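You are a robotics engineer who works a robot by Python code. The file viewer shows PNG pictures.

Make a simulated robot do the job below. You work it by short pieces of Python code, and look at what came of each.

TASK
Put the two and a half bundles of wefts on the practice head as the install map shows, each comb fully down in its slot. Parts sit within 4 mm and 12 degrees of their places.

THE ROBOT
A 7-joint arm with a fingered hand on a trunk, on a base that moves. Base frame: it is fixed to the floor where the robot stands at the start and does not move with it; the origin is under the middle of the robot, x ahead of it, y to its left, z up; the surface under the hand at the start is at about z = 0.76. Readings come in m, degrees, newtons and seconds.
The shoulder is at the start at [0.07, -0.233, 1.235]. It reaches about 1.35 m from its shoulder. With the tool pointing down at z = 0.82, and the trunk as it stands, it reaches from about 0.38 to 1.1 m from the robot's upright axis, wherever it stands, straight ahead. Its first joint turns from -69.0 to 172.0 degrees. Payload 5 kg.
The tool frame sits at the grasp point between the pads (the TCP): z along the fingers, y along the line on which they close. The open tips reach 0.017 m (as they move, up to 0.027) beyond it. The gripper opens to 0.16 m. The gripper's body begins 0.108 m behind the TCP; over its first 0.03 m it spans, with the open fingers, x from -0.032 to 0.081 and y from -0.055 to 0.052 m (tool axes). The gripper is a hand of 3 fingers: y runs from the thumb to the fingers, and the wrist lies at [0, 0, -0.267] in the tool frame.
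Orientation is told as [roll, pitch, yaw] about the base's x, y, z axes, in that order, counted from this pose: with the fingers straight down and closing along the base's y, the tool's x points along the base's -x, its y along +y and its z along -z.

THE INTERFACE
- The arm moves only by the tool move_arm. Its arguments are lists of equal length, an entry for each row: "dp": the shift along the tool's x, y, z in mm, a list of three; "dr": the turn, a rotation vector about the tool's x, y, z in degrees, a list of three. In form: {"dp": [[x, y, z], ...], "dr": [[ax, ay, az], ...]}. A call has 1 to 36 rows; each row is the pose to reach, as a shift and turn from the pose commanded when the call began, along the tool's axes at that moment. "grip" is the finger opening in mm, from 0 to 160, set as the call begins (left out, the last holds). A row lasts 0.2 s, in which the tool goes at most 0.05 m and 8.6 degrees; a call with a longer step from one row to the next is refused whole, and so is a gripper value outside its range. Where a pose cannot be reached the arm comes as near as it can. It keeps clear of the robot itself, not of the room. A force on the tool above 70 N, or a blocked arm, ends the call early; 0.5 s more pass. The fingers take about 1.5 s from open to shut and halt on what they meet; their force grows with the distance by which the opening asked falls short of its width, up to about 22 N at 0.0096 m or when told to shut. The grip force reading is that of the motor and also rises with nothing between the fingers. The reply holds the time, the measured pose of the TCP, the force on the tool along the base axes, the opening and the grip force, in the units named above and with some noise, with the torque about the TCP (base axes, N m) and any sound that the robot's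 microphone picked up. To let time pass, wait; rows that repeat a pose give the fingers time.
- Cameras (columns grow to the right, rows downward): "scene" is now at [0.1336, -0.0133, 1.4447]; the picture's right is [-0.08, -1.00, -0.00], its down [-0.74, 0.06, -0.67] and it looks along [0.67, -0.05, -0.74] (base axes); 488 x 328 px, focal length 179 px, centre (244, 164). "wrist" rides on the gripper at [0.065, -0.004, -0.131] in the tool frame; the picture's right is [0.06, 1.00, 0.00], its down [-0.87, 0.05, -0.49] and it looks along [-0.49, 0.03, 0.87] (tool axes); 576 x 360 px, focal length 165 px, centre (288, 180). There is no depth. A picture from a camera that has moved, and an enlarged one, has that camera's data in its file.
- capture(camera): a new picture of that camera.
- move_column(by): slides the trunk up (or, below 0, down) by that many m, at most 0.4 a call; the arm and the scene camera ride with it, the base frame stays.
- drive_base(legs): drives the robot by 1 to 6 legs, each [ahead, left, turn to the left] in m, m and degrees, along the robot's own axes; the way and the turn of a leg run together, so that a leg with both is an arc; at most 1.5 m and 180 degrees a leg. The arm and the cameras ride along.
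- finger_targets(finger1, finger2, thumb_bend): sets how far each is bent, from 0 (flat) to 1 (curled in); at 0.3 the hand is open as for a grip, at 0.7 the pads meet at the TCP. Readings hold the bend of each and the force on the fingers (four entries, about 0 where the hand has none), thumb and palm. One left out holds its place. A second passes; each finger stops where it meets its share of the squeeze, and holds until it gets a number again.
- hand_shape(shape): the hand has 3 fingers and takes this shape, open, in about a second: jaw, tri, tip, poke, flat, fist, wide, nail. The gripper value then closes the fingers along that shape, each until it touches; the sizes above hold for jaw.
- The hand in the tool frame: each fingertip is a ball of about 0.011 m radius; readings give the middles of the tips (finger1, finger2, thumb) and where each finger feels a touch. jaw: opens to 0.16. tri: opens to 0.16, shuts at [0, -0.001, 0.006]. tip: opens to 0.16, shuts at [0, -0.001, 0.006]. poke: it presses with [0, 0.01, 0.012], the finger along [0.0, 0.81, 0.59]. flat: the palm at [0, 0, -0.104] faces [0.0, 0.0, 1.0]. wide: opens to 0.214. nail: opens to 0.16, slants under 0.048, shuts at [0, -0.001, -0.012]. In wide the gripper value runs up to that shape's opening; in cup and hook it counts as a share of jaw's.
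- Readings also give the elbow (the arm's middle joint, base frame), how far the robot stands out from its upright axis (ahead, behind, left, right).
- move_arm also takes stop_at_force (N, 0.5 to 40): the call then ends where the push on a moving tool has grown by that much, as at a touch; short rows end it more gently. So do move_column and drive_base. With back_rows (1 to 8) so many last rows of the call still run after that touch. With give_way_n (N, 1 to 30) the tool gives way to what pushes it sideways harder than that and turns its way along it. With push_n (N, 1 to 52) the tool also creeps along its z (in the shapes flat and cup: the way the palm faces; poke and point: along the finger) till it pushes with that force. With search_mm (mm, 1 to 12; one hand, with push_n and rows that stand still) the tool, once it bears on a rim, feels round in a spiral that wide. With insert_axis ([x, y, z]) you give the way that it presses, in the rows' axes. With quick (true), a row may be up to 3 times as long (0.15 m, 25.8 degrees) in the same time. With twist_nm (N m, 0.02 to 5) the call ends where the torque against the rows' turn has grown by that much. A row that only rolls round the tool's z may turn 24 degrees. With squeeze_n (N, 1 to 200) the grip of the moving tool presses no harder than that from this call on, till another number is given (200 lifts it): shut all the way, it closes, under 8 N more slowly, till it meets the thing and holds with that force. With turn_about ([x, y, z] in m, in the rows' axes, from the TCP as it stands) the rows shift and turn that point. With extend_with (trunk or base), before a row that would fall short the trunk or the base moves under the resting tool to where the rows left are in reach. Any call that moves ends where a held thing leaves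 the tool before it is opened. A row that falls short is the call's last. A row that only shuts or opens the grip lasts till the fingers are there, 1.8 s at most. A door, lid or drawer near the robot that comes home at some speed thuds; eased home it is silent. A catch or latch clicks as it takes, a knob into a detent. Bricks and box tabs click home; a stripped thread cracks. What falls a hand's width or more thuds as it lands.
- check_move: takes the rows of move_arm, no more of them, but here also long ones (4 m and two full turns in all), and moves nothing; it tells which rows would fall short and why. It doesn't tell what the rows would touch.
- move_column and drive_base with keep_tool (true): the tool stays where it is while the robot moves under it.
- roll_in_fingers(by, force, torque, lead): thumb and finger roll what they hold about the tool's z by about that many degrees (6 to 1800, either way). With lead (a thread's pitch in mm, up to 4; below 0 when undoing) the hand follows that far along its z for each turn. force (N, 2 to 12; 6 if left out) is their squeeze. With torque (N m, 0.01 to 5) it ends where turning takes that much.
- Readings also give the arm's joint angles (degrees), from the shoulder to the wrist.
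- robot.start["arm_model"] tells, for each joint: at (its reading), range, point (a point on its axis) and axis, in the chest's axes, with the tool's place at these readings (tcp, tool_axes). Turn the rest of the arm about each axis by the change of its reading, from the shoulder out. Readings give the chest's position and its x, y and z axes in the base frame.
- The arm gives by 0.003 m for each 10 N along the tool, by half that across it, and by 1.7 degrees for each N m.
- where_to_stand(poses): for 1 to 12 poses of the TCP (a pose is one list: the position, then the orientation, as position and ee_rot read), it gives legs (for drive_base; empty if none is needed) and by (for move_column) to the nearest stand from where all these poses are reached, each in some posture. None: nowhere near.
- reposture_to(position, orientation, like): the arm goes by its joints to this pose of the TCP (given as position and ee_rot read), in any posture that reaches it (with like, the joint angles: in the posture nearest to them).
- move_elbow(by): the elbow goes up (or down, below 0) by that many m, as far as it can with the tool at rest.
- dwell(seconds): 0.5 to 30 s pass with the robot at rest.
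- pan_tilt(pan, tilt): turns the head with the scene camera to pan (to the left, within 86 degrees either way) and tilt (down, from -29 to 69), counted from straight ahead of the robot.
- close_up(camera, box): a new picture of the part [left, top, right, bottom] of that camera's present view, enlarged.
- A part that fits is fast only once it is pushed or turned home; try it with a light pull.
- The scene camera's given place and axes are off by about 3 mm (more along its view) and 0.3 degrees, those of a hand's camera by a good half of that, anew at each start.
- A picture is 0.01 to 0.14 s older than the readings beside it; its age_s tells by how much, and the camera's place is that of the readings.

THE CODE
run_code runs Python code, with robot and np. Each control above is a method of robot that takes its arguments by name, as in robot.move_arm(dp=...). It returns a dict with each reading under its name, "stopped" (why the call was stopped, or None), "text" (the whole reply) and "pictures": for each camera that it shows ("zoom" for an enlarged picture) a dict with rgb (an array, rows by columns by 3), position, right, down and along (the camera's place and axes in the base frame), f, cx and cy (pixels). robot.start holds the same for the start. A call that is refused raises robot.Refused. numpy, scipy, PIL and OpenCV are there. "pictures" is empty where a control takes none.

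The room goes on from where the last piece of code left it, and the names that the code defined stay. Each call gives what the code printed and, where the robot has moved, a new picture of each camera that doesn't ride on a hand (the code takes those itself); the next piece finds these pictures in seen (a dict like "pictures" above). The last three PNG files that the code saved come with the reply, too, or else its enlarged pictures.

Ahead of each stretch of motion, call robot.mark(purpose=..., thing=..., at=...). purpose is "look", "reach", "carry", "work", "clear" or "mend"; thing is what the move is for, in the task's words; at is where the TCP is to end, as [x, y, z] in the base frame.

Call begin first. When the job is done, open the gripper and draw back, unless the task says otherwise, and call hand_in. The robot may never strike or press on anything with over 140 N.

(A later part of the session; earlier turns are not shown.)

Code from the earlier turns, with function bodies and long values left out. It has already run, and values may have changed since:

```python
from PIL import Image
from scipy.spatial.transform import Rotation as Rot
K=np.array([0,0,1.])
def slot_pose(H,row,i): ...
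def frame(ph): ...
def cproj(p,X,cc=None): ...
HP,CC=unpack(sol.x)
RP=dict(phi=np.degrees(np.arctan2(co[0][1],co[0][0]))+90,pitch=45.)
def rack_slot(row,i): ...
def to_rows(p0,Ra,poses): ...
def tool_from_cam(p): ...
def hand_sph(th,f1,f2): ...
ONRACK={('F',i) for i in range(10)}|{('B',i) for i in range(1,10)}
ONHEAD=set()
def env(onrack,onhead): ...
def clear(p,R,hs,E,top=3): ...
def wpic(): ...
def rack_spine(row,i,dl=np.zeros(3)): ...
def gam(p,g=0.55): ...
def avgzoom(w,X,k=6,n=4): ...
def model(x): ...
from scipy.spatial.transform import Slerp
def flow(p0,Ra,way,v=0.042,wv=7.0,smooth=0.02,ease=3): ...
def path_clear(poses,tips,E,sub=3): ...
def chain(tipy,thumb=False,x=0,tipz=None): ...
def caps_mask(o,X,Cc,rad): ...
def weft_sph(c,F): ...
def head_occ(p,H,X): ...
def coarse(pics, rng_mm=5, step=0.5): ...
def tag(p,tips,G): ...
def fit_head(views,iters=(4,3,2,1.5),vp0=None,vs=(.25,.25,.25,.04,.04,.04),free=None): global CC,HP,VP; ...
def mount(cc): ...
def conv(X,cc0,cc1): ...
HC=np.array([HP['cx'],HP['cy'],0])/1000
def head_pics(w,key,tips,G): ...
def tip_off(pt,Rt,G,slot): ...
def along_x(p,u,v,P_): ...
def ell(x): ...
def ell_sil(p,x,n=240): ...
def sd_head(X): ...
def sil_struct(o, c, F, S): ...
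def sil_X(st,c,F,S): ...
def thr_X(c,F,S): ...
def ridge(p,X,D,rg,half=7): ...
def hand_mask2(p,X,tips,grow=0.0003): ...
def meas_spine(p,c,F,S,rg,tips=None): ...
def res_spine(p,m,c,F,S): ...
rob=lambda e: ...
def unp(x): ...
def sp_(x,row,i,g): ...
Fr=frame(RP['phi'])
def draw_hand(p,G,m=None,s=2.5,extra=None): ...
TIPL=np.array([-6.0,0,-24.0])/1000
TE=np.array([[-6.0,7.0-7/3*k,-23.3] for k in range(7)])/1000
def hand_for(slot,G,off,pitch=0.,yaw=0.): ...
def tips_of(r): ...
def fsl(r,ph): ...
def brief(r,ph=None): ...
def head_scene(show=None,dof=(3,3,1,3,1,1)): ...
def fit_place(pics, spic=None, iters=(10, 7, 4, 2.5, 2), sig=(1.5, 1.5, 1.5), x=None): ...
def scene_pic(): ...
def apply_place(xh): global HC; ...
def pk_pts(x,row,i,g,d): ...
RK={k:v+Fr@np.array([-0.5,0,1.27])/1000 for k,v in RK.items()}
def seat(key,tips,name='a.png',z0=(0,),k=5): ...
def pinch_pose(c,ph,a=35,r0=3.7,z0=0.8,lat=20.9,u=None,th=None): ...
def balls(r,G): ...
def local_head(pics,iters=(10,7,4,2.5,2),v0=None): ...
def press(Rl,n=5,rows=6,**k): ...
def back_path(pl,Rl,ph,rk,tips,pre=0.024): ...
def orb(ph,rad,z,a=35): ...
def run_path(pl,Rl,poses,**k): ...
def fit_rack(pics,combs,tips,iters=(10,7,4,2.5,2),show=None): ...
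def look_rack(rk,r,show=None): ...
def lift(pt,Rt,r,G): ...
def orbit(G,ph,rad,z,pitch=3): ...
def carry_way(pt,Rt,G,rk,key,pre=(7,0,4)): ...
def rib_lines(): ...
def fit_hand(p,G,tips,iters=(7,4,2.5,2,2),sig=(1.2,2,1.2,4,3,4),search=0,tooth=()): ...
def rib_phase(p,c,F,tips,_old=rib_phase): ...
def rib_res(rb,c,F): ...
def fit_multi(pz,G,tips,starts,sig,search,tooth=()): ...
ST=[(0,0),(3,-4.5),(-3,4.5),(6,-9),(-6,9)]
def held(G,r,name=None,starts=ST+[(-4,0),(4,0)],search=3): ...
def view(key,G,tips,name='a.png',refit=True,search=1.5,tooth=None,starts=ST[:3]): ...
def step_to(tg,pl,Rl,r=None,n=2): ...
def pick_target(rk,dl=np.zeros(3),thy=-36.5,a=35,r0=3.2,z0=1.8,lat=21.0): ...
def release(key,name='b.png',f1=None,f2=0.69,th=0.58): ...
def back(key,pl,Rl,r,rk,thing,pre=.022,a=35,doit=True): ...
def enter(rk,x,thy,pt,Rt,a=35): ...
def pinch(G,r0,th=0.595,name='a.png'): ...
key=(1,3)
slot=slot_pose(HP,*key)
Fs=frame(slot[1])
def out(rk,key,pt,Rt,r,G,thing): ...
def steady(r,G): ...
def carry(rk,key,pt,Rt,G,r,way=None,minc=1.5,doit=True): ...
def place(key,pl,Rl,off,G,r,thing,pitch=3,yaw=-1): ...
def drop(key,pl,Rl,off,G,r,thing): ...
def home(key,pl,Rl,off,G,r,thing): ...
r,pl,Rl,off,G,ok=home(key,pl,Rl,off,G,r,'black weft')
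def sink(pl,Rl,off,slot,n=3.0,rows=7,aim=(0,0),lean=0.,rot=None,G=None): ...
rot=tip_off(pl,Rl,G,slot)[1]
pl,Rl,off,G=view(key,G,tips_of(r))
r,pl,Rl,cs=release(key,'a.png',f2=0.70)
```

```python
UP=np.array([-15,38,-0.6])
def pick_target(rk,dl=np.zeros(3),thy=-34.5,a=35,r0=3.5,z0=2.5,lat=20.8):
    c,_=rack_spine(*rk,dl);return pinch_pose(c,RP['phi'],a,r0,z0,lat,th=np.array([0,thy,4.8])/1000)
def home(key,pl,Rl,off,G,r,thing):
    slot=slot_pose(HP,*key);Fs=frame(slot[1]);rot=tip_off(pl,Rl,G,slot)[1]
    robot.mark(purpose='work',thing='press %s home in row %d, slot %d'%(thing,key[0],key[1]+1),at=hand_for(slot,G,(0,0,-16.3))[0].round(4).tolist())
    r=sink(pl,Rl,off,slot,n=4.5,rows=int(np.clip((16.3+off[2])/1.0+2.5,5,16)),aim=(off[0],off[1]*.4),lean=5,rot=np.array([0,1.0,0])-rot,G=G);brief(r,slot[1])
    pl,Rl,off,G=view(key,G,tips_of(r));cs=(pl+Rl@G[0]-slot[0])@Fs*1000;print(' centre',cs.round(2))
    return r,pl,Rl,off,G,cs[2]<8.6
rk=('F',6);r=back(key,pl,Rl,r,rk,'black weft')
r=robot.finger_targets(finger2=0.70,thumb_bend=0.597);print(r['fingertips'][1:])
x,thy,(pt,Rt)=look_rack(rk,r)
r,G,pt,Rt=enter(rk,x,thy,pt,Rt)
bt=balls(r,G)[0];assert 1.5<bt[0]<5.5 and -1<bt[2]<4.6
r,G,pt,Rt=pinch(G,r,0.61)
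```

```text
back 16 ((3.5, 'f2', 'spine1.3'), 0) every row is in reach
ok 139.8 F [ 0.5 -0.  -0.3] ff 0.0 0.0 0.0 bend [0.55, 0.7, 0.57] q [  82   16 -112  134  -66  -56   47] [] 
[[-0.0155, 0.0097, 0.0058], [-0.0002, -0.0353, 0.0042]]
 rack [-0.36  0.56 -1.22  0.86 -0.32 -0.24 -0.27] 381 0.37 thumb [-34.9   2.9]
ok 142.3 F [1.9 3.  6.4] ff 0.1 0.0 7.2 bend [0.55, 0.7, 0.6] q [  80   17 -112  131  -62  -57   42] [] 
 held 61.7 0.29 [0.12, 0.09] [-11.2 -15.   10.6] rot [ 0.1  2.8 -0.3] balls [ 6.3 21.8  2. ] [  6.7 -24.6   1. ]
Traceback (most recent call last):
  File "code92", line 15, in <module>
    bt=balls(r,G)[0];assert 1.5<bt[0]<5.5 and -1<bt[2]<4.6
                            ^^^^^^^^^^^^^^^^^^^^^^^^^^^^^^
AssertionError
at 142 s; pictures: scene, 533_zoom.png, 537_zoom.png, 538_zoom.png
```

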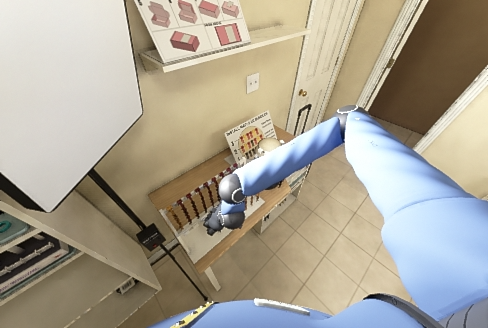

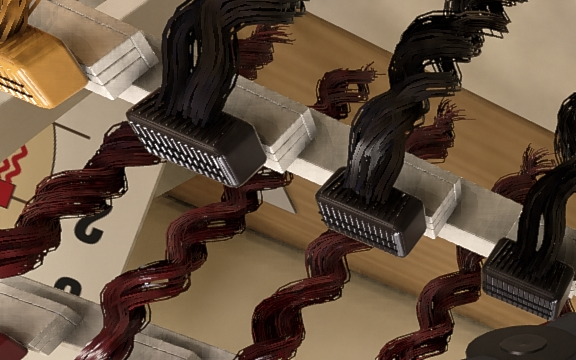

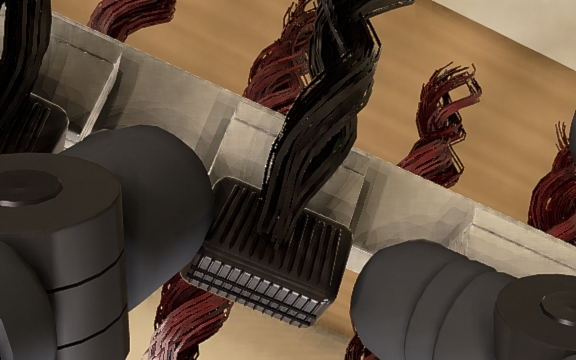

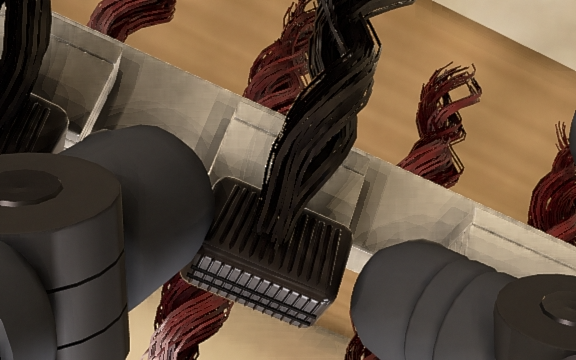

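```python
def trim(r,G,pt,Rt,r0=3.5,z0=1.8,tol=1.3):
    b=np.mean(balls(r,G),0);f_=fsl(r,RP['phi'])*(np.linalg.norm(r.get('mean force') or r['wrist_force'])>1.5);d=np.array([r0-(b[0]-.31*f_[0]),0,z0-(b[2]-.45*f_[2])]);print(' trim',d.round(1))
    if np.abs(d).max()>tol:
        tg=(pt+Fr@d/1000,Rt);r=robot.move_arm(**to_rows(pt,Rt,[tg,tg]));brief(r,RP['phi'])
        G,pt,Rt=held((G[0]-Rt.T@Fr@d/1000*[1,1,1]*.6,G[1]),r,starts=[(0,0),(3,0),(-3,0)],search=4)
    return r,G,pt,Rt
r,G,pt,Rt=trim(r,G,pt,Rt)
bt=balls(r,G)[0];assert 1.5<bt[0]<5.5 and -1<bt[2]<4.6
r,G,pt,Rt=pinch(G,r,0.61)
```

```text
trim [-2.4  0.   3.2]
ok 143.2 F [1.6 1.  0.2] ff 0.1 0.1 1.7 bend [0.55, 0.7, 0.58] q [  80   17 -111  131  -62  -57   41] [] 
 held 60.1 0.39 [0.18, 0.19] [ -9.3 -14.9   9. ] rot [ 6.2 -0.4 -0.5] balls [ 4.3 20.9  0.4] [  4.5 -24.9   3.2]
ok 144.3 F [0.7 2.4 0.3] ff 0.0 12.9 17.5 bend [0.55, 0.72, 0.6] q [  80   17 -111  131  -62  -57   41] [] 
 held 50.2 0.25 [-0.1, -0.1] [ -9.5 -13.5   9.4] rot [ 2.4 -5.2 -1.1] balls [ 4.7 21.2  0.7] [  5.6 -21.    4.5]
at 145 s; pictures: scene, a.png
```

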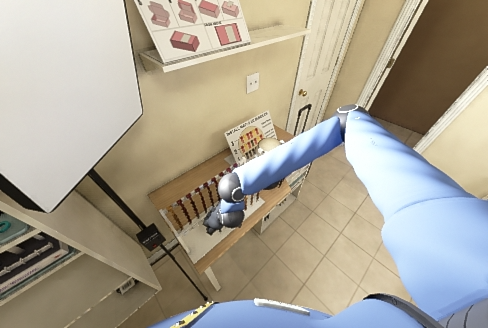

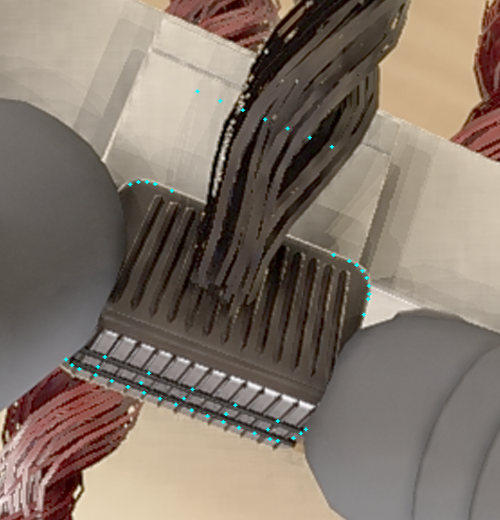

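```python
import inspect
key=(1,2); slot=slot_pose(HP,*key); Fs=frame(slot[1]); print(rk,slot[1])
r,G,pt,Rt=out(rk,key,pt,Rt,r,G,'black weft')
```

```text
('F', 6) 166.91276390873398
ok 146.1 F [-0.8  0.1 -0.2] ff 0.0 15.3 15.2 bend [0.55, 0.71, 0.61] q [  83   16 -111  134  -67  -54   48] [] 
 held 47.5 0.23 [-0.03, -0.04] [ -9.2 -11.5   9.3] rot [ 4.  -6.6 -3. ] balls [ 3.4 20.1  0.9] [  6.2 -19.4   4. ]
[[-0.0146, 0.0077, 0.0036], [-0.0001, -0.0292, 0.0049]]
at 146 s; pictures: scene, a.png
```

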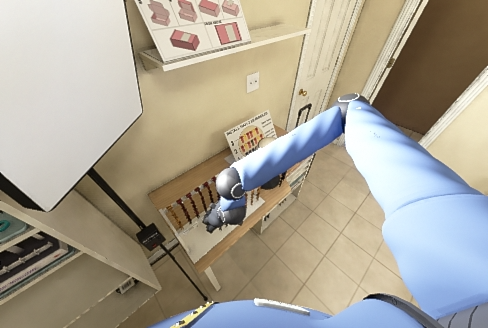

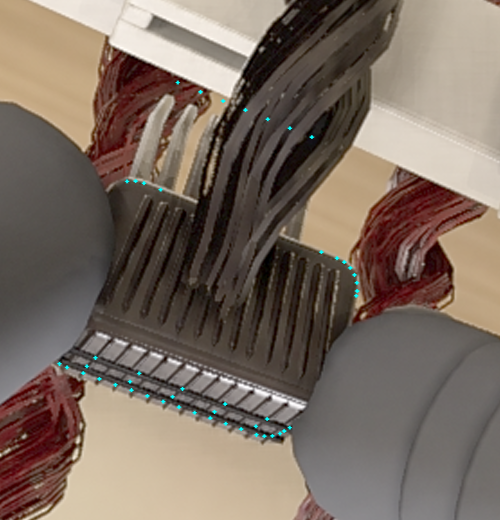

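```python
print(ST)
w=wpic();pt,Rt=tool_from_cam(w);pz=gam(avgzoom(w,pt+Rt@G[0]-K*.012,6,n=3),.55)
Image.fromarray(pz['rgb']).save('a.png')
```

```text
[(0, 0), (3, -4.5), (-3, 4.5), (6, -9), (-6, 9)]
at 147 s; pictures: a.png
```

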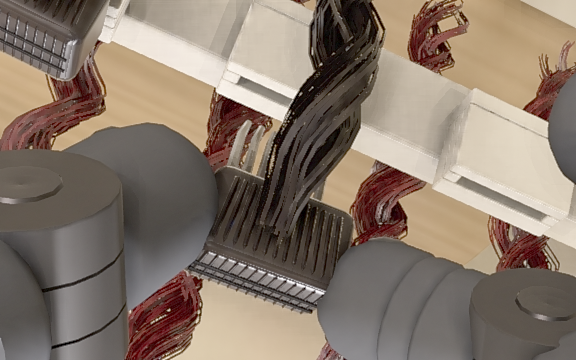

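```python
print(TE)
print([cproj(pz,pt+Rt@(G[0]+G[1]@t)).round(1) for t in TE])
Image.fromarray(pz['rgb'][100:190,215:345]).resize((1040,720),Image.BICUBIC).save('a.png')
```

```text
[[-0.006   0.007  -0.0233]
 [-0.006   0.0047 -0.0233]
 [-0.006   0.0023 -0.0233]
 [-0.006   0.     -0.0233]
 [-0.006  -0.0023 -0.0233]
 [-0.006  -0.0047 -0.0233]
 [-0.006  -0.007  -0.0233]]
[array([[253.2, 112.7]]), array([[265.9, 117.8]]), array([[278.4, 122.9]]), array([[290.9, 128. ]]), array([[303.3, 133. ]]), array([[315.5, 138. ]]), array([[327.7, 143. ]])]
at 147 s; pictures: a.png
```

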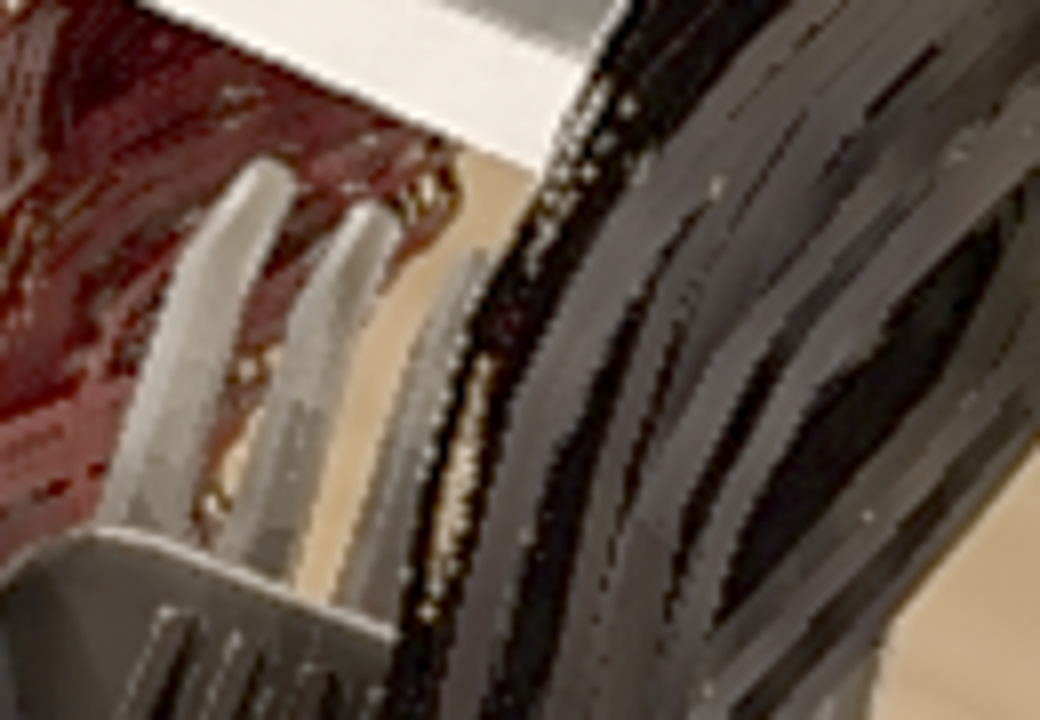

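```python
sc,G2,m,e,rb=fit_multi(pz,G,tips_of(r),ST[:3],(1.2,2,1.5,4,4,3),2,[(0,np.array([248.5,120.1])),(1,np.array([261.4,125.5]))])
print(sc,e,rb,(G2[0]*1000).round(1),Rot.from_matrix(Fr.T@Rt@G2[1]).as_rotvec(degrees=True).round(1),balls(r,G2))
Image.fromarray(draw_hand(pz,G2,m,1.8)[120:640,280:780]).save('a.png')
r,ok=steady(r,G2);print(ok,r['fingertips'])
```

```text
45.63752524388605 0.3621120496351645 [0.12, 0.11] [ -9.1 -11.5   8.7] [ 4.3 -2.1 -3.5] [array([ 2.7, 20.1,  0.6]), array([  5.7, -19.3,   4.1])]
ok 147.2 F [ 0.1 -0.2  0.1] ff 0.0 15.2 15.1 bend [0.55, 0.71, 0.61] q [  83   16 -111  134  -67  -54   48] [] 
True [[0.0141, 0.0403, 0.0054], [-0.0146, 0.0077, 0.0036], [-0.0001, -0.0292, 0.0049]]
at 147 s; pictures: scene, a.png
```

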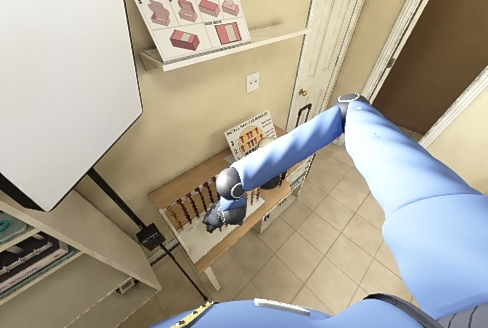

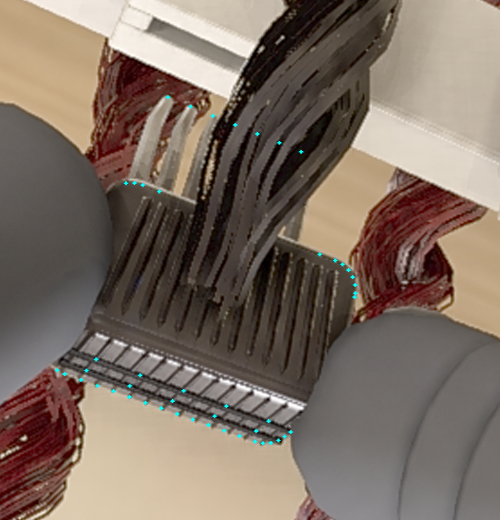

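```python
G=G2
r=carry(rk,key,pt,Rt,G,r)
pl,Rl,off,G=view(key,G,tips_of(r))
```

```text
carry 14 ((9.2, 'thumb', 'pocket2.3'), 13) every row is in reach
ok 150.5 F [ 0.8  0.9 -0.5] ff 0.1 15.2 15.2 bend [0.55, 0.71, 0.61] q [  78   54 -105  118  -33  -41    7] [] 
 tip [ 3.84 -0.5   4.78] rot [-0.2  2.5 -0.1] | slip [ 0.3 -0.2 -0.2] [-0.2 -0.8 -0.4] sc 49 rb [0.06, 0.04] | v [-0.5 -0.8  1.5] (434, 0.4)
at 151 s; pictures: scene, a.png
```

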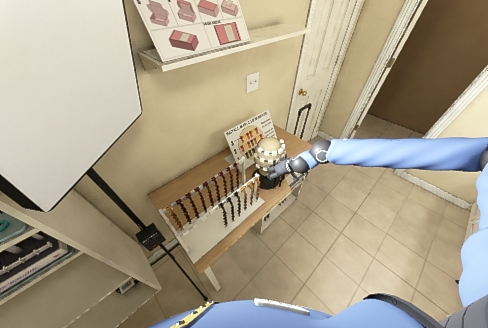

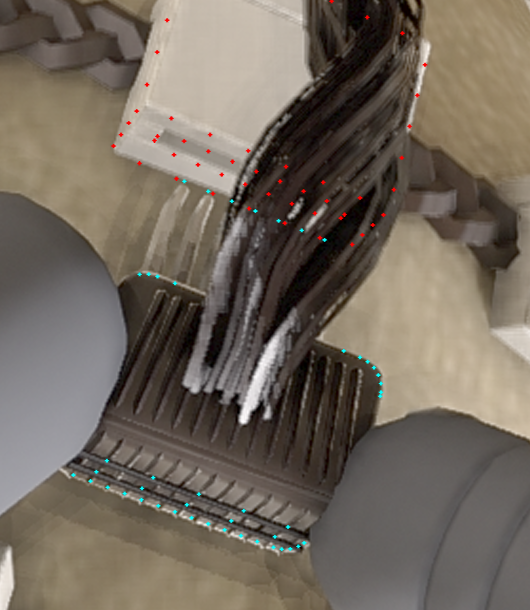

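```python
r,pl,Rl,off,G,ok=place(key,pl,Rl,off,G,r,'black weft');print(ok)
```

```text
ok 153.2 F [-0.3 -0.2  0. ] ff 0.0 15.2 15.2 bend [0.55, 0.71, 0.61] q [  78   54 -105  118  -32  -42    7] [] 
 tip [0.95 0.45 1.18] rot [ 0.3  2.4 -0.9] | slip [0.  0.1 0. ] [-0.  -0.4  0.1] sc 48 rb [-0.01, -0.02] | v [ 0.5 -0.4  0.5] (406, 0.39)
ok 155.1 F [ 0.1 -0.  -0.2] ff 0.0 15.3 15.4 bend [0.55, 0.71, 0.61] q [  77   54 -105  117  -31  -42    6] [] 
 tip [-0.33 -0.   -6.14] rot [ 0.2  2.5 -0.9] | slip [-0.  -0.1 -0. ] [-0.1  0.1 -0. ] sc 47 rb [0.05, 0.05] | v [-0.3 -0.8  1.5] (292, 0.4)
ok 157.7 F [0.5 0.1 1.6] ff 0.0 15.8 16.4 bend [0.55, 0.71, 0.61] q [  76   53 -105  116  -32  -41    6] [] 
 tip [ -0.4   -0.11 -16.12] rot [ 0.1  2.7 -1. ] | slip [ 0.2 -0.1  0.4] [ 0.4  1.1 -0.4] sc 49 rb [-0.02, 0.01] | v [ 0.5 -1.9  1.5] (297, 0.59)
 centre [ 6.73 -0.25  7.57]
True
at 158 s; pictures: scene, a.png
```

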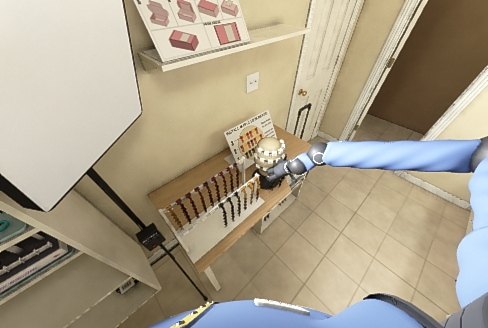

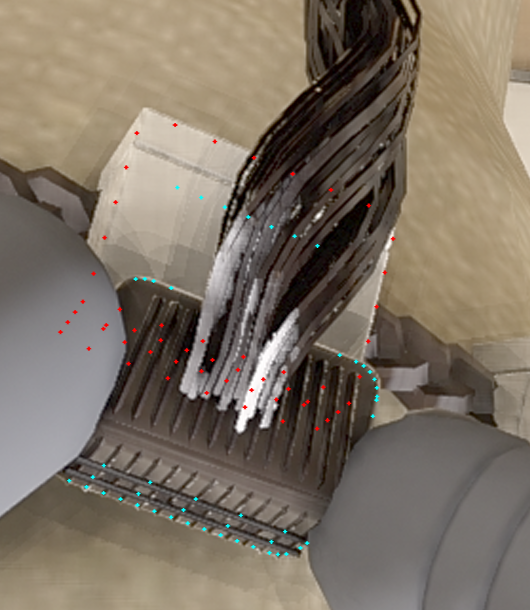

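```python
r,pl,Rl,cs=release(key,'a.png',f2=0.70,th=0.597)
```

```text
ok 159.6 F [ 0.6 -0.1  1. ] ff 0.1 0.1 0.0 bend [0.55, 0.7, 0.6] q [  76   53 -105  116  -32  -41    6] [] 
 spine centre [6.39 0.63 7.67] rot [-1.4  3.2 -1.2] v [ 0.4  -1.38  1.4 ] (293, 0.57) 0.3
at 160 s; pictures: scene, a.png
```

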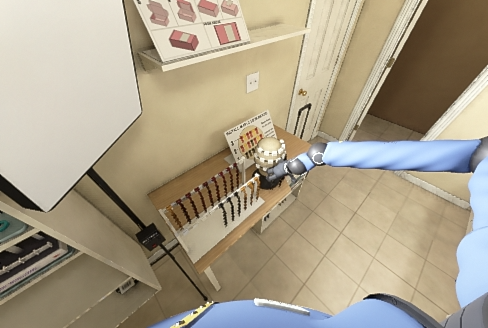

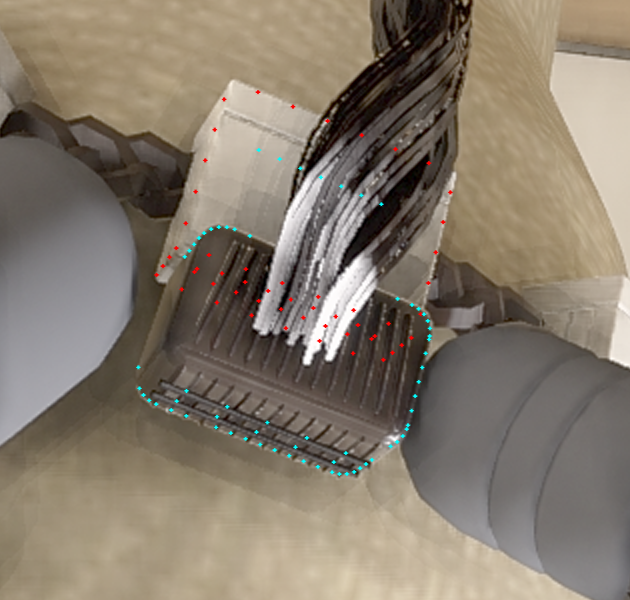

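```python
rk=('F',5)
r=back(key,pl,Rl,r,rk,'black weft')
x,thy,(pt,Rt)=look_rack(rk,r)
print(r['fingertips'])
# clearance preview at (1,1)
k2=(1,1);s2=slot_pose(HP,*k2)
for f1 in (30,35,40.3,50,60):
    hs=hand_sph(-29.2,f1,7.7)
    print(f1,[clear(*hand_for(s2,G,o,3,-1),hs,env(ONRACK-{rk},ONHEAD),3) for o in ((0,0,2),(0,0,-16.3))])
Image.fromarray(wpic()['rgb']).save('a.png')
```

```text
back 13 ((2.1, 'f2', 'spine1.2'), 0) every row is in reach
ok 162.8 F [0.6 0.9 0. ] ff 0.1 0.0 0.0 bend [0.55, 0.7, 0.59] q [  80   24 -109  134  -60  -54   35] [] 
 rack [-0.22 -0.58 -0.4   0.94 -0.26 -0.26 -0.45] 372 0.37 thumb [-34.1   2.5]
[[0.0141, 0.0403, 0.0054], [-0.015, 0.0111, 0.0068], [0.0002, -0.0331, 0.005]]
30 [[(-1.1, 'f1', 'postF33'), (2.7, 'thumb', 'head'), (4.9, 'thumb', 'pocket2.2')], [(-10.8, 'f1', 'postF33'), (-2.7, 'f1', 'railF'), (1.7, 'thumb', 'pocket1.1')]]
35 [[(-2.1, 'f1', 'postF33'), (2.7, 'thumb', 'head'), (4.9, 'thumb', 'pocket2.2')], [(-9.7, 'f1', 'postF33'), (-1.6, 'f1', 'railF'), (1.7, 'thumb', 'pocket1.1')]]
40.3 [[(-1.8, 'f1', 'postF33'), (2.7, 'thumb', 'head'), (4.9, 'thumb', 'pocket2.2')], [(-7.3, 'f1', 'postF33'), (-0.5, 'f1', 'railF'), (1.7, 'thumb', 'pocket1.1')]]
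50 [[(2.0, 'f1', 'postF33'), (2.7, 'thumb', 'head'), (4.9, 'thumb', 'pocket2.2')], [(-2.8, 'f1', 'postF33'), (1.6, 'f1', 'railF'), (1.7, 'thumb', 'pocket1.1')]]
60 [[(2.7, 'thumb', 'head'), (4.9, 'thumb', 'pocket2.2'), (5.4, 'f2', 'head')], [(1.7, 'thumb', 'pocket1.1'), (2.4, 'f1', 'postF33'), (3.3, 'f1', 'railF')]]
at 163 s; pictures: scene, a.png
```

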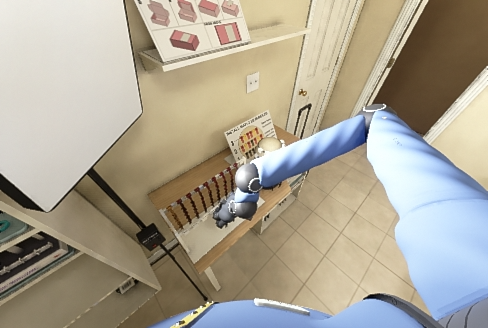

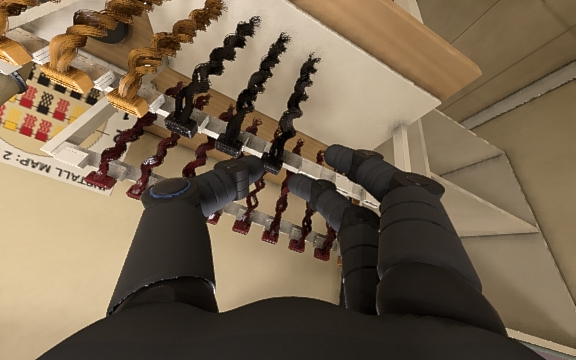

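```python
pg,Rg=pick_target(rk)
for f1 in (10,20,40,60,70,80,91,100,110):
    hs={'f1':hand_sph(-29.2,f1,7.7)['f1']}
    print(f1,[clear(*hand_for(s2,G,o,3,-1),hs,env(ONRACK-{rk},ONHEAD),2) for o in ((7,0,4),(0,0,-16.3))],clear(pg,Rg,hs,env(ONRACK,ONHEAD),1))
print(s2[1],slot_pose(HP,1,0)[1])
```

```text
10 [[(3.6, 'f1', 'postF33'), (6.3, 'f1', 'railF')], [(-10.4, 'f1', 'postF33'), (-5.5, 'f1', 'railF')]] [(12.4, 'f1', 'spineF5')]
20 [[(1.1, 'f1', 'postF33'), (4.6, 'f1', 'railF')], [(-13.2, 'f1', 'postF33'), (-4.6, 'f1', 'railF')]] [(18.5, 'f1', 'spineF5')]
40 [[(-5.5, 'f1', 'postF33'), (4.4, 'f1', 'railF')], [(-7.4, 'f1', 'postF33'), (-0.5, 'f1', 'railF')]] [(27.6, 'f1', 'rpF6')]
60 [[(4.3, 'f1', 'postF33'), (11.0, 'f1', 'railF')], [(2.4, 'f1', 'postF33'), (3.3, 'f1', 'railF')]] [(33.6, 'f1', 'rpF6')]
70 [[(11.1, 'f1', 'postF33'), (13.6, 'f1', 'railF')], [(5.1, 'f1', 'railF'), (5.9, 'f1', 'spineF0')]] [(37.4, 'f1', 'rpF7')]
80 [[(16.0, 'f1', 'railF'), (16.1, 'f1', 'spineF0')], [(6.5, 'f1', 'spineF0'), (6.6, 'f1', 'railF')]] [(39.7, 'f1', 'rpF7')]
91 [[(17.3, 'f1', 'spineF0'), (18.3, 'f1', 'railF')], [(7.2, 'f1', 'spineF0'), (8.2, 'f1', 'railF')]] [(43.2, 'f1', 'rpF7')]
100 [[(18.3, 'f1', 'spineF0'), (20.1, 'f1', 'railF')], [(7.8, 'f1', 'spineF0'), (9.4, 'f1', 'railF')]] [(46.2, 'f1', 'rpF7')]
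110 [[(19.3, 'f1', 'spineF0'), (21.8, 'f1', 'railF')], [(8.4, 'f1', 'spineF0'), (10.5, 'f1', 'railF')]] [(49.6, 'f1', 'rpF7')]
136.92955369078697 106.94634347284
at 163 s; pictures: none, as the robot has not moved
```

```python
r=robot.finger_targets(finger1=0.3);brief(r,RP['phi']);print(r['fingertips'])
x,thy,(pt,Rt)=look_rack(rk,r)
r,G,pt,Rt=enter(rk,x,thy,pt,Rt)
w=wpic();G,pt,Rt=held(G,r,'a.png',starts=[(0,0)])
```

```text
ok 164.1 F [-0.1 -0.1 -0.2] ff 0.0 0.0 0.0 bend [0.39, 0.7, 0.59] q [  80   24 -109  134  -60  -54   35] [] 
[[0.0154, 0.0719, 0.0077], [-0.015, 0.0111, 0.0068], [0.0002, -0.0331, 0.005]]
 rack [-0.22 -0.64 -0.41  0.94 -0.26 -0.26 -0.46] 375 0.4 thumb [-34.    2.4]
ok 165.8 F [ 2.6 -6.9  6.6] ff 0.0 0.1 10.4 bend [0.3, 0.7, 0.59] q [  78   25 -109  131  -56  -55   28] [] 
 held 60.6 0.24 [0.19, 0.16] [-10.4 -13.9  11.9] rot [0.8 3.3 0. ] balls [ 6.1 21.7  4.5] [  6.8 -25.    1.6]
 held 59.0 0.26 [0.19, 0.18] [-10.4 -13.9  12. ] rot [0.7 3.2 0.1] balls [ 6.2 21.7  4.6] [  6.8 -25.    1.6]
at 166 s; pictures: scene, a.png
```

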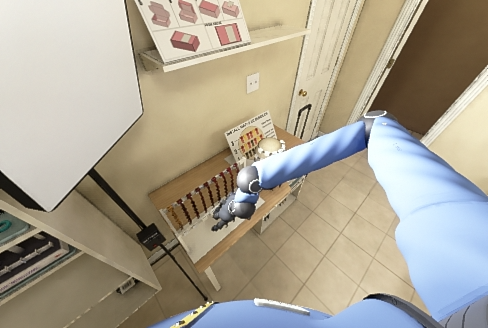

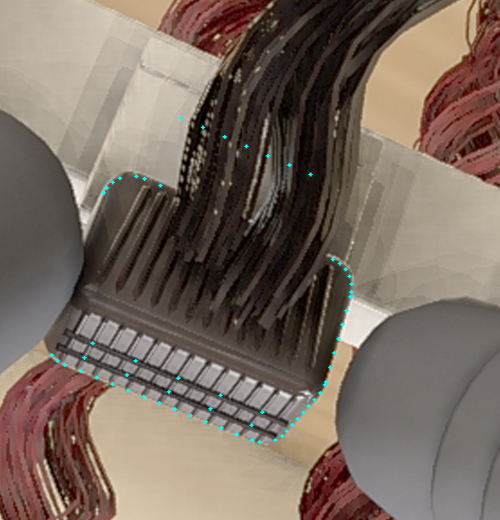

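```python
d=np.array([-1.8,-3.0,0.3]);tg=(pt+Fr@d/1000,Rt)
r=robot.move_arm(**to_rows(pt,Rt,[(pt+Fr@np.array([0,-2.5,0.5])/1000,Rt),tg,tg]));brief(r,RP['phi'])
G,pt,Rt=held((G[0]-Rt.T@Fr@np.array([-2,-1,-2])/1000,G[1]),r,'a.png',starts=[(0,0),(3,0),(-3,0)],search=4)
```

```text
ok 166.9 F [-0.7  0.2  2.3] ff 0.1 0.1 3.0 bend [0.3, 0.7, 0.59] q [  78   25 -109  131  -56  -55   28] [] 
 held 62.7 0.23 [0.16, 0.12] [-10.  -13.2   9.9] rot [ 0.6  2.  -0.9] balls [ 4.3 22.2  3.1] [  5.5 -24.4   0.1]
at 167 s; pictures: scene, a.png
```

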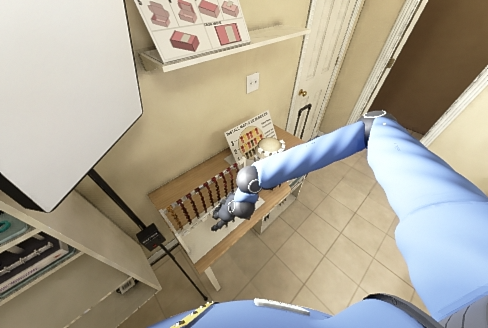

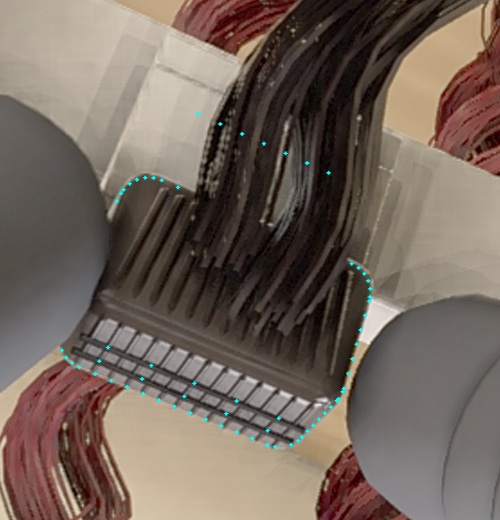

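```python
r,G,pt,Rt=pinch(G,r,0.61);print(r['fingertips'])
```

```text
ok 168.2 F [0.4 1.4 1.7] ff 0.0 11.6 16.1 bend [0.3, 0.71, 0.62] q [  78   25 -109  131  -56  -55   29] [] 
 held 47.0 0.38 [0.1, 0.08] [ -9.9 -12.2   9.4] rot [ 0.5  1.9 -1.6] balls [ 5.  20.5  2.7] [  5.5 -20.    2.5]
[[0.0145, 0.0908, 0.0071], [-0.0147, 0.0075, 0.0044], [0.0005, -0.0301, 0.0042]]
at 168 s; pictures: scene, a.png
```

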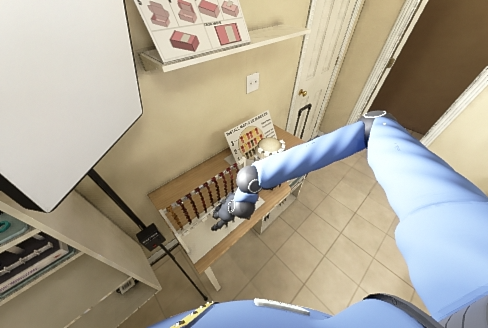

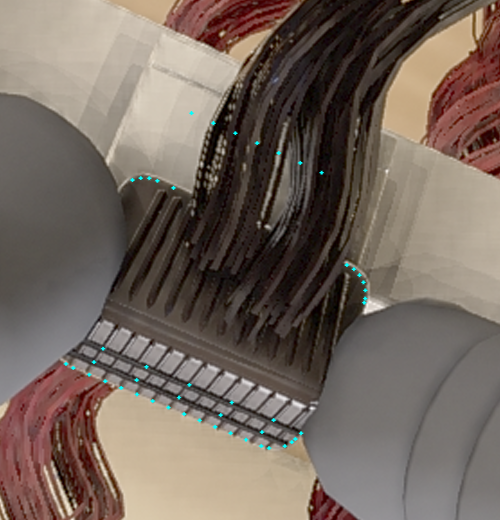

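```python
key=(1,1); slot=slot_pose(HP,*key); Fs=frame(slot[1])
r,G,pt,Rt=out(rk,key,pt,Rt,r,G,'black weft')
poses=carry(rk,key,pt,Rt,G,r,doit=False)
hs=hand_sph(*tips_of(r));E=env(ONRACK,ONHEAD)
for p_,R_ in poses: 
    c_=p_+R_@G[0];print(((c_-RK['F'])@Fr*1000).round(0),clear(p_,R_,hs,E,1))
print([clear(*hand_for(slot,G,o,3,-1),hs,E,3) for o in ((0,0,2),(0,0,-16.3))])
```

```text
ok 169.8 F [ 0.8  0.4 -0.6] ff 0.0 13.8 13.8 bend [0.3, 0.7, 0.62] q [  81   24 -109  134  -60  -53   35] [] 
 held 43.7 0.31 [0.0, 0.01] [-9.7 -9.9 10.6] rot [ 1.6 -2.7 -3.3] balls [ 4.2 21.   2.7] [  5.5 -19.8   2.1]
[[-0.0148, 0.0097, 0.0065], [0.0, -0.0283, 0.0051]]
 carry 15 ((-17.4, 'f1', 'spineF1'), 11) every row is in reach
[  22. -230.   36.] [(21.2, 'thumb', 'spineF4')]
[  42. -222.   39.] [(33.7, 'thumb', 'spineF4')]
[  56. -194.   42.] [(46.2, 'thumb', 'spineF4')]
[  59. -154.   43.] [(48.8, 'thumb', 'spineF3')]
[  61. -115.   43.] [(50.2, 'thumb', 'spineF2')]
[ 55. -89.  40.] [(44.5, 'f2', 'spineF2')]
[ 48. -64.  37.] [(34.8, 'f2', 'spineF2')]
[ 42. -39.  34.] [(25.8, 'f2', 'spineF1')]
[ 36. -15.  31.] [(17.1, 'f2', 'spineF1')]
[30. 10. 27.] [(3.8, 'f1', 'spineF2')]
[24. 34. 24.] [(-4.7, 'f1', 'rpF1')]
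[18. 58. 21.] [(-17.4, 'f1', 'spineF1')]
[ 8. 78. 18.] [(-6.7, 'f1', 'railF')]
[-8. 91. 16.] [(8.5, 'f1', 'spineF0')]
[-15.  95.  15.] [(9.4, 'thumb', 'pocket2.2')]
[[(5.2, 'thumb', 'head'), (5.4, 'thumb', 'pocket2.2'), (7.4, 'f2', 'head')], [(4.7, 'thumb', 'pocket1.1'), (6.0, 'thumb', 'head'), (6.4, 'f2', 'pocket1.1')]]
at 170 s; pictures: scene, a.png
```

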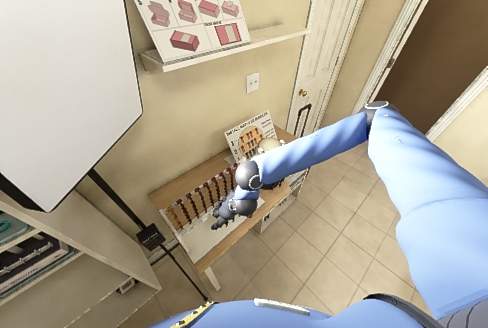

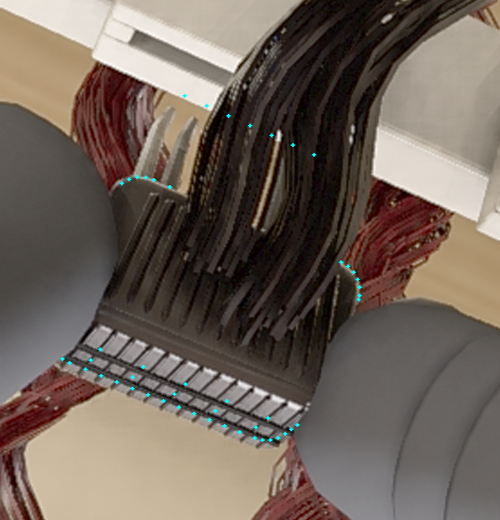

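```python
def refit_t(G,r,pts,name='a.png',crop=(280,120,1.8)):
    # pts: (k,u,v) in px of the picture shown by held()
    w=wpic();pt,Rt=tool_from_cam(w);pz=HZ['pz']
    tt=[(k,np.array([(u+crop[0]+.5)/crop[2]-.5,(v+crop[1]+.5)/crop[2]-.5])) for k,u,v in pts]
    sc,G2,m,e,rb=fit_multi(pz,G,tips_of(r),ST[:3],(1.2,2,1.5,4,4,3),2,tt)
    print(' refit',round(sc,1),round(e,2),rb,(G2[0]*1000).round(1),Rot.from_matrix(Fr.T@Rt@G2[1]).as_rotvec(degrees=True).round(1),balls(r,G2))
    Image.fromarray(draw_hand(pz,G2,m,1.8)[120:640,280:780]).save(name);return G2
HZ={}
def held(G,r,name=None,starts=ST+[(-4,0),(4,0)],search=3):
    w=wpic();pt,Rt=tool_from_cam(w);pz=gam(avgzoom(w,pt+Rt@G[0]-K*.012,6,n=2),.55);HZ['pz']=pz
    sc,G1,m,e,rb=fit_multi(pz,G,tips_of(r),starts,(1.2,2,1.5,4,2,3),search)
    print(' held',round(sc,1),round(e,2),rb,(G1[0]*1000).round(1),'rot',Rot.from_matrix(Fr.T@Rt@G1[1]).as_rotvec(degrees=True).round(1),'balls',*balls(r,G1))
    if name: Image.fromarray(draw_hand(pz,G1,m,1.8)[120:640,280:780]).save(name)
    return G1,pt,Rt
G,pt,Rt=held(G,r,'a.png',starts=ST[:3])
z=slot[0][2];ph=slot[1];res=[]
for h1 in (40,55):
  for (p2,r2,z2) in ((155,.15,.035),(150,.14,.04),(160,.14,.03),(145,.135,.045)):
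    for (p3,r3,z3) in ((139,.112,.02),(141,.115,.015),(138,.11,.025)):
        way=[(pt+Fr@np.array([.04,.018,.01]),Rt),hand_for(rack_slot('F',2),G,(60,0,h1),3),orbit(G,p2,r2,z+z2),orbit(G,p3,r3,z+z3),hand_for(slot,G,(7,0,4),3)]
        ps=flow(pt,Rt,way);res.append((path_clear(ps,tips_of(r),E),h1,p2,r2,z2,p3,r3,z3,len(ps)))
res.sort(key=lambda t:-t[0][0][0])
for t in res[:12]:print(t)
```

```text
held 44.8 0.26 [-0.23, -0.23] [-10.1 -10.2  11.1] rot [ 1.  -5.9 -2.4] balls [ 5.3 20.7  2.7] [  5.8 -20.    1.7]
(((-4.4, 'f1', 'spineF1'), 11), 55, 145, 0.135, 0.045, 139, 0.112, 0.02, 16)
(((-4.5, 'f1', 'spineF1'), 11), 55, 145, 0.135, 0.045, 141, 0.115, 0.015, 16)
(((-4.8, 'f1', 'spineF1'), 11), 55, 145, 0.135, 0.045, 138, 0.11, 0.025, 16)
(((-6.6, 'f1', 'spineF1'), 11), 40, 145, 0.135, 0.045, 139, 0.112, 0.02, 16)
(((-6.7, 'f1', 'spineF1'), 11), 40, 145, 0.135, 0.045, 141, 0.115, 0.015, 16)
(((-6.8, 'f1', 'spineF1'), 11), 40, 145, 0.135, 0.045, 138, 0.11, 0.025, 16)
(((-7.0, 'f1', 'spineF1'), 11), 55, 150, 0.14, 0.04, 139, 0.112, 0.02, 16)
(((-7.3, 'f1', 'spineF1'), 11), 40, 150, 0.14, 0.04, 139, 0.112, 0.02, 16)
(((-7.5, 'f1', 'spineF1'), 11), 55, 150, 0.14, 0.04, 138, 0.11, 0.025, 16)
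(((-7.8, 'f1', 'spineF1'), 11), 40, 150, 0.14, 0.04, 138, 0.11, 0.025, 16)
(((-8.0, 'f1', 'spineF0'), 12), 40, 150, 0.14, 0.04, 141, 0.115, 0.015, 16)
(((-8.1, 'f1', 'spineF0'), 12), 55, 150, 0.14, 0.04, 141, 0.115, 0.015, 16)
at 170 s; pictures: a.png
```

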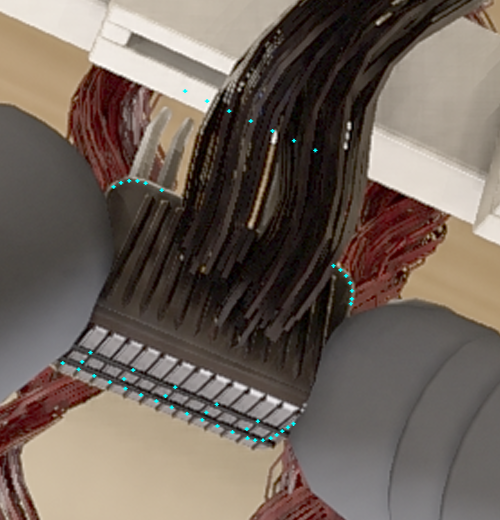

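```python
G=refit_t(G,r,[(0,167,108),(1,190,119)])
print({k:v.shape for k,v in hand_sph(*tips_of(r)).items()})
pf,Rf=hand_for(slot,G,(0,0,-16.3),3,-1)
for k,v in hand_sph(*tips_of(r)).items():
    if k in('f1','f2','thumb'):print(k,(((v[::3,:3]@Rf.T+pf)-RK['F'])@Fr*1000).round(0).tolist())
print(RK,HC,((HC-RK['F'])@Fr*1000).round(0),((RK['B']-RK['F'])@Fr*1000).round(0))
```

```text
refit 36.8 0.52 [-0.09, -0.09] [-9.4 -9.8 10.5] [ 2.   3.2 -5.7] [array([ 2.6, 21.1,  3. ]), array([  5.7, -19.6,   2.8])]
{'thumb': (27, 4), 'f1': (27, 4), 'f2': (27, 4), 'body': (32, 4), 'cam': (10, 4)}
thumb [[2.0, 108.0, -1.0], [7.0, 107.0, 7.0], [12.0, 105.0, 16.0], [16.0, 104.0, 22.0], [25.0, 104.0, 34.0], [34.0, 104.0, 46.0], [40.0, 105.0, 54.0], [43.0, 90.0, 69.0], [46.0, 75.0, 84.0]]
f1 [[-59.0, 10.0, -34.0], [-53.0, 8.0, -25.0], [-47.0, 6.0, -15.0], [-44.0, 4.0, -9.0], [-35.0, 2.0, 4.0], [-27.0, -1.0, 17.0], [-22.0, -2.0, 25.0], [-10.0, -3.0, 42.0], [2.0, -4.0, 59.0]]
f2 [[-32.0, 85.0, -1.0], [-35.0, 75.0, 4.0], [-37.0, 65.0, 8.0], [-39.0, 58.0, 11.0], [-38.0, 46.0, 22.0], [-37.0, 34.0, 32.0], [-37.0, 26.0, 40.0], [-27.0, 19.0, 57.0], [-18.0, 13.0, 75.0]]
{'F': array([ 0.4917, -0.1434,  0.9704]), 'B': array([ 0.5974, -0.1125,  1.0255])} [ 0.6082 -0.3012  0.    ] [ -68.  184. -970.] [-110.   -0.   55.]
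at 170 s; pictures: a.png
```

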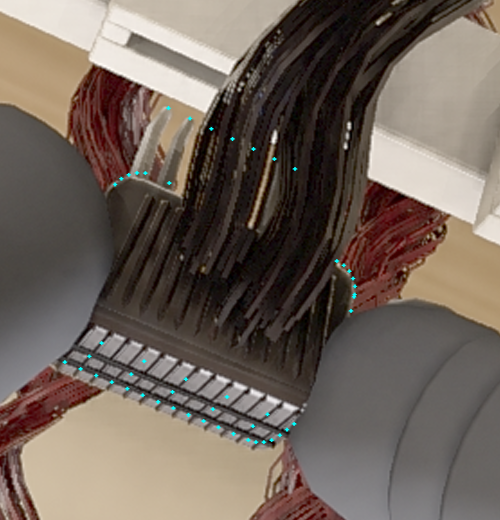

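```python
import time
def pack(E):
    n=list(E);return n,np.array([E[k][0] for k in n]),np.array([E[k][1] for k in n]),np.array([E[k][2] for k in n]),np.array([E[k][3] for k in n])
def sdall(X,EB):
    n,P,F_,lo,hi=EB;Y=(X@F_.transpose(1,0,2).reshape(3,-1)).reshape(len(X),-1,3)-np.einsum('bi,bij->bj',P,F_)
    d=np.maximum(lo-Y,Y-hi);D=np.sqrt((np.maximum(d,0)**2).sum(2))+np.minimum(d.max(2),0)
    return np.minimum(D.min(1),sd_head(X))
def comb_sph(G):
    L=np.array([[0,-5,0,9],[0,5,0,9],[-6,-7,-14,1.5],[-6,7,-14,1.5],[-6,-7,-23,1.5],[-6,7,-23,1.5]])/1000
    return np.c_[L[:,:3]@G[1].T+G[0],L[:,3]]
def dense(p0,R0,way,ds=.008):
    Ps=np.array([p0]+[w_[0] for w_ in way]);Rs=Rot.from_matrix([R0]+[w_[1] for w_ in way])
    seg=np.maximum(np.linalg.norm(np.diff(Ps,axis=0),axis=1),(Rs[:-1].inv()*Rs[1:]).magnitude()*.344)+1e-6;s=np.r_[0,np.cumsum(seg)]
    u=np.linspace(0,s[-1],int(s[-1]/ds)+3);P=np.c_[tuple(np.interp(u,s,Ps[:,i]) for i in range(3))]
    return P,Slerp(s,Rs)(u).as_matrix(),u[1],np.sqrt(np.linalg.norm(np.diff(Ps,axis=0),axis=1)**2+((Rs[:-1].inv()*Rs[1:]).magnitude()*.2)**2).sum()
def plan(p0,R0,way,free,tips,E,G=None,margin=12,hair=True,secs=12,seed=0,rot=True,hw=.15):
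    hs=hand_sph(*tips);S=np.concatenate([hs['thumb'][::2],hs['f1'][::2],hs['f2'][::2],hs['body'][::2],hs['cam'][::2]]+([comb_sph(G)] if G is not None else []))
    P,_,_,_=dense(p0,R0,way);E={k:b for k,b in E.items() if k[:4] in('rail','post') or np.linalg.norm(P-b[0],axis=1).min()<.17};EB=pack(E)
    def mk(x):
        w=list(way)
        for j,i in enumerate(free):
            v=x[6*j:6*j+6];w[i]=(way[i][0]+v[:3]/1000,Rot.from_rotvec(v[3:]*.4*rot,degrees=True).as_matrix()@way[i][1])
        return w
    def cost(x):
        P,R,du,L=dense(p0,R0,mk(x),.011);X=(np.einsum('mij,nj->mni',R,S[:,:3])+P[:,None]).reshape(-1,3)
        d=((sdall(X,EB).reshape(len(P),-1)-S[:,3]).min(1))*1000;c=(np.maximum(0,margin-d)**2).sum()*du/.01*.5
        if G is not None and hair:
            C=np.einsum('mij,j->mi',R,G[0]+G[1]@[.016,0,0])+P;H=(C[:,None]-K*np.arange(.025,.19,.02)[:,None]).reshape(-1,3)
            dh=(sdall(H,EB).reshape(len(P),-1).min(1)-.009)*1000;c+=hw*(np.maximum(0,10-dh)**2).sum()*du/.01
        return c+L*1000+sum(np.linalg.norm(x[6*j+3:6*j+6])**2 for j in range(len(free)))*.004
    rng=np.random.default_rng(seed);x=np.zeros(6*len(free));f=cost(x);f0=f;t0=time.time();sg=14.;n=0
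    while time.time()-t0<secs:
        y=x.copy();j=rng.integers(len(free));m=rng.random(6)<.6;y[6*j:6*j+6]+=m*rng.normal(size=6)*sg*rng.choice([.3,1,2])
        if rng.random()<.3 and len(free)>1: k=rng.integers(len(free));y[6*k:6*k+6]+=(y-x)[6*j:6*j+6]*(k!=j)
        g=cost(y);n+=1
        if g<f:x,f=y,g
        sg=14*(1-(time.time()-t0)/secs)+2
    print(' plan',n,round(f0),'->',round(f));return mk(x)
def show_path(poses,tips,E,G=None):
    hs=hand_sph(*tips)
    if G is not None: hs['comb']=comb_sph(G)
    for p_,R_ in poses:
        c_=p_+R_@(G[0] if G is not None else np.array([-.01,-.01,.01]));print('  ',((c_-RK['F'])@Fr*1000).round(0),'rad %.0f'%(np.linalg.norm((c_-HC)[:2])*1000),clear(p_,R_,hs,E,1)[0])
G=((G[0]+np.array([-9.7,-9.9,10.6])/1000)/2,Rot.from_matrix([G[1],Rt.T@Fr@Rot.from_rotvec([1.6,-2.7,-3.3],degrees=True).as_matrix()]).mean().as_matrix())
pre=hand_for(slot,G,(7,0,4),3)
way=[(pt+Fr@np.array([.035,.018,.015]),Rt),hand_for(rack_slot('F',2),G,(60,0,55),3),(pre[0]+Fr@np.array([.05,-.02,.06]),pre[1]),(pre[0]+Fr@np.array([.015,-.008,.028]),pre[1]),pre]
way=plan(pt,Rt,way,[0,1,2,3],tips_of(r),E,G,secs=25)
poses=carry(rk,key,pt,Rt,G,r,way=way,doit=False);show_path(poses,tips_of(r),E,G)
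```

```text
plan 770 563 -> 455
 carry 13 ((8.6, 'thumb', 'pocket2.2'), 12) every row is in reach
   [  18. -229.   41.] rad 422 (17.2, 'comb', 'rpF5')
   [  22. -211.   49.] rad 405 (11.9, 'comb', 'spineF4')
   [  25. -177.   57.] rad 373 (17.5, 'comb', 'spineF4')
   [  28. -139.   65.] rad 337 (26.5, 'comb', 'spineF3')
   [  27. -105.   67.] rad 304 (29.0, 'comb', 'spineF2')
   [ 26. -73.  67.] rad 274 (19.5, 'f1', 'spineF4')
   [ 24. -42.  66.] rad 244 (12.7, 'f1', 'spineF3')
   [ 22. -10.  65.] rad 214 (12.6, 'f1', 'spineF2')
   [21. 21. 63.] rad 186 (12.5, 'f1', 'spineF2')
   [ 8. 50. 50.] rad 154 (13.0, 'f1', 'spineF1')
   [-5. 75. 32.] rad 125 (16.4, 'f1', 'railF')
   [-12.  90.  20.] rad 109 (11.2, 'thumb', 'pocket2.2')
   [-15.  95.  15.] rad 103 (4.1, 'comb', 'pocket1.1')
at 170 s; pictures: scene
```

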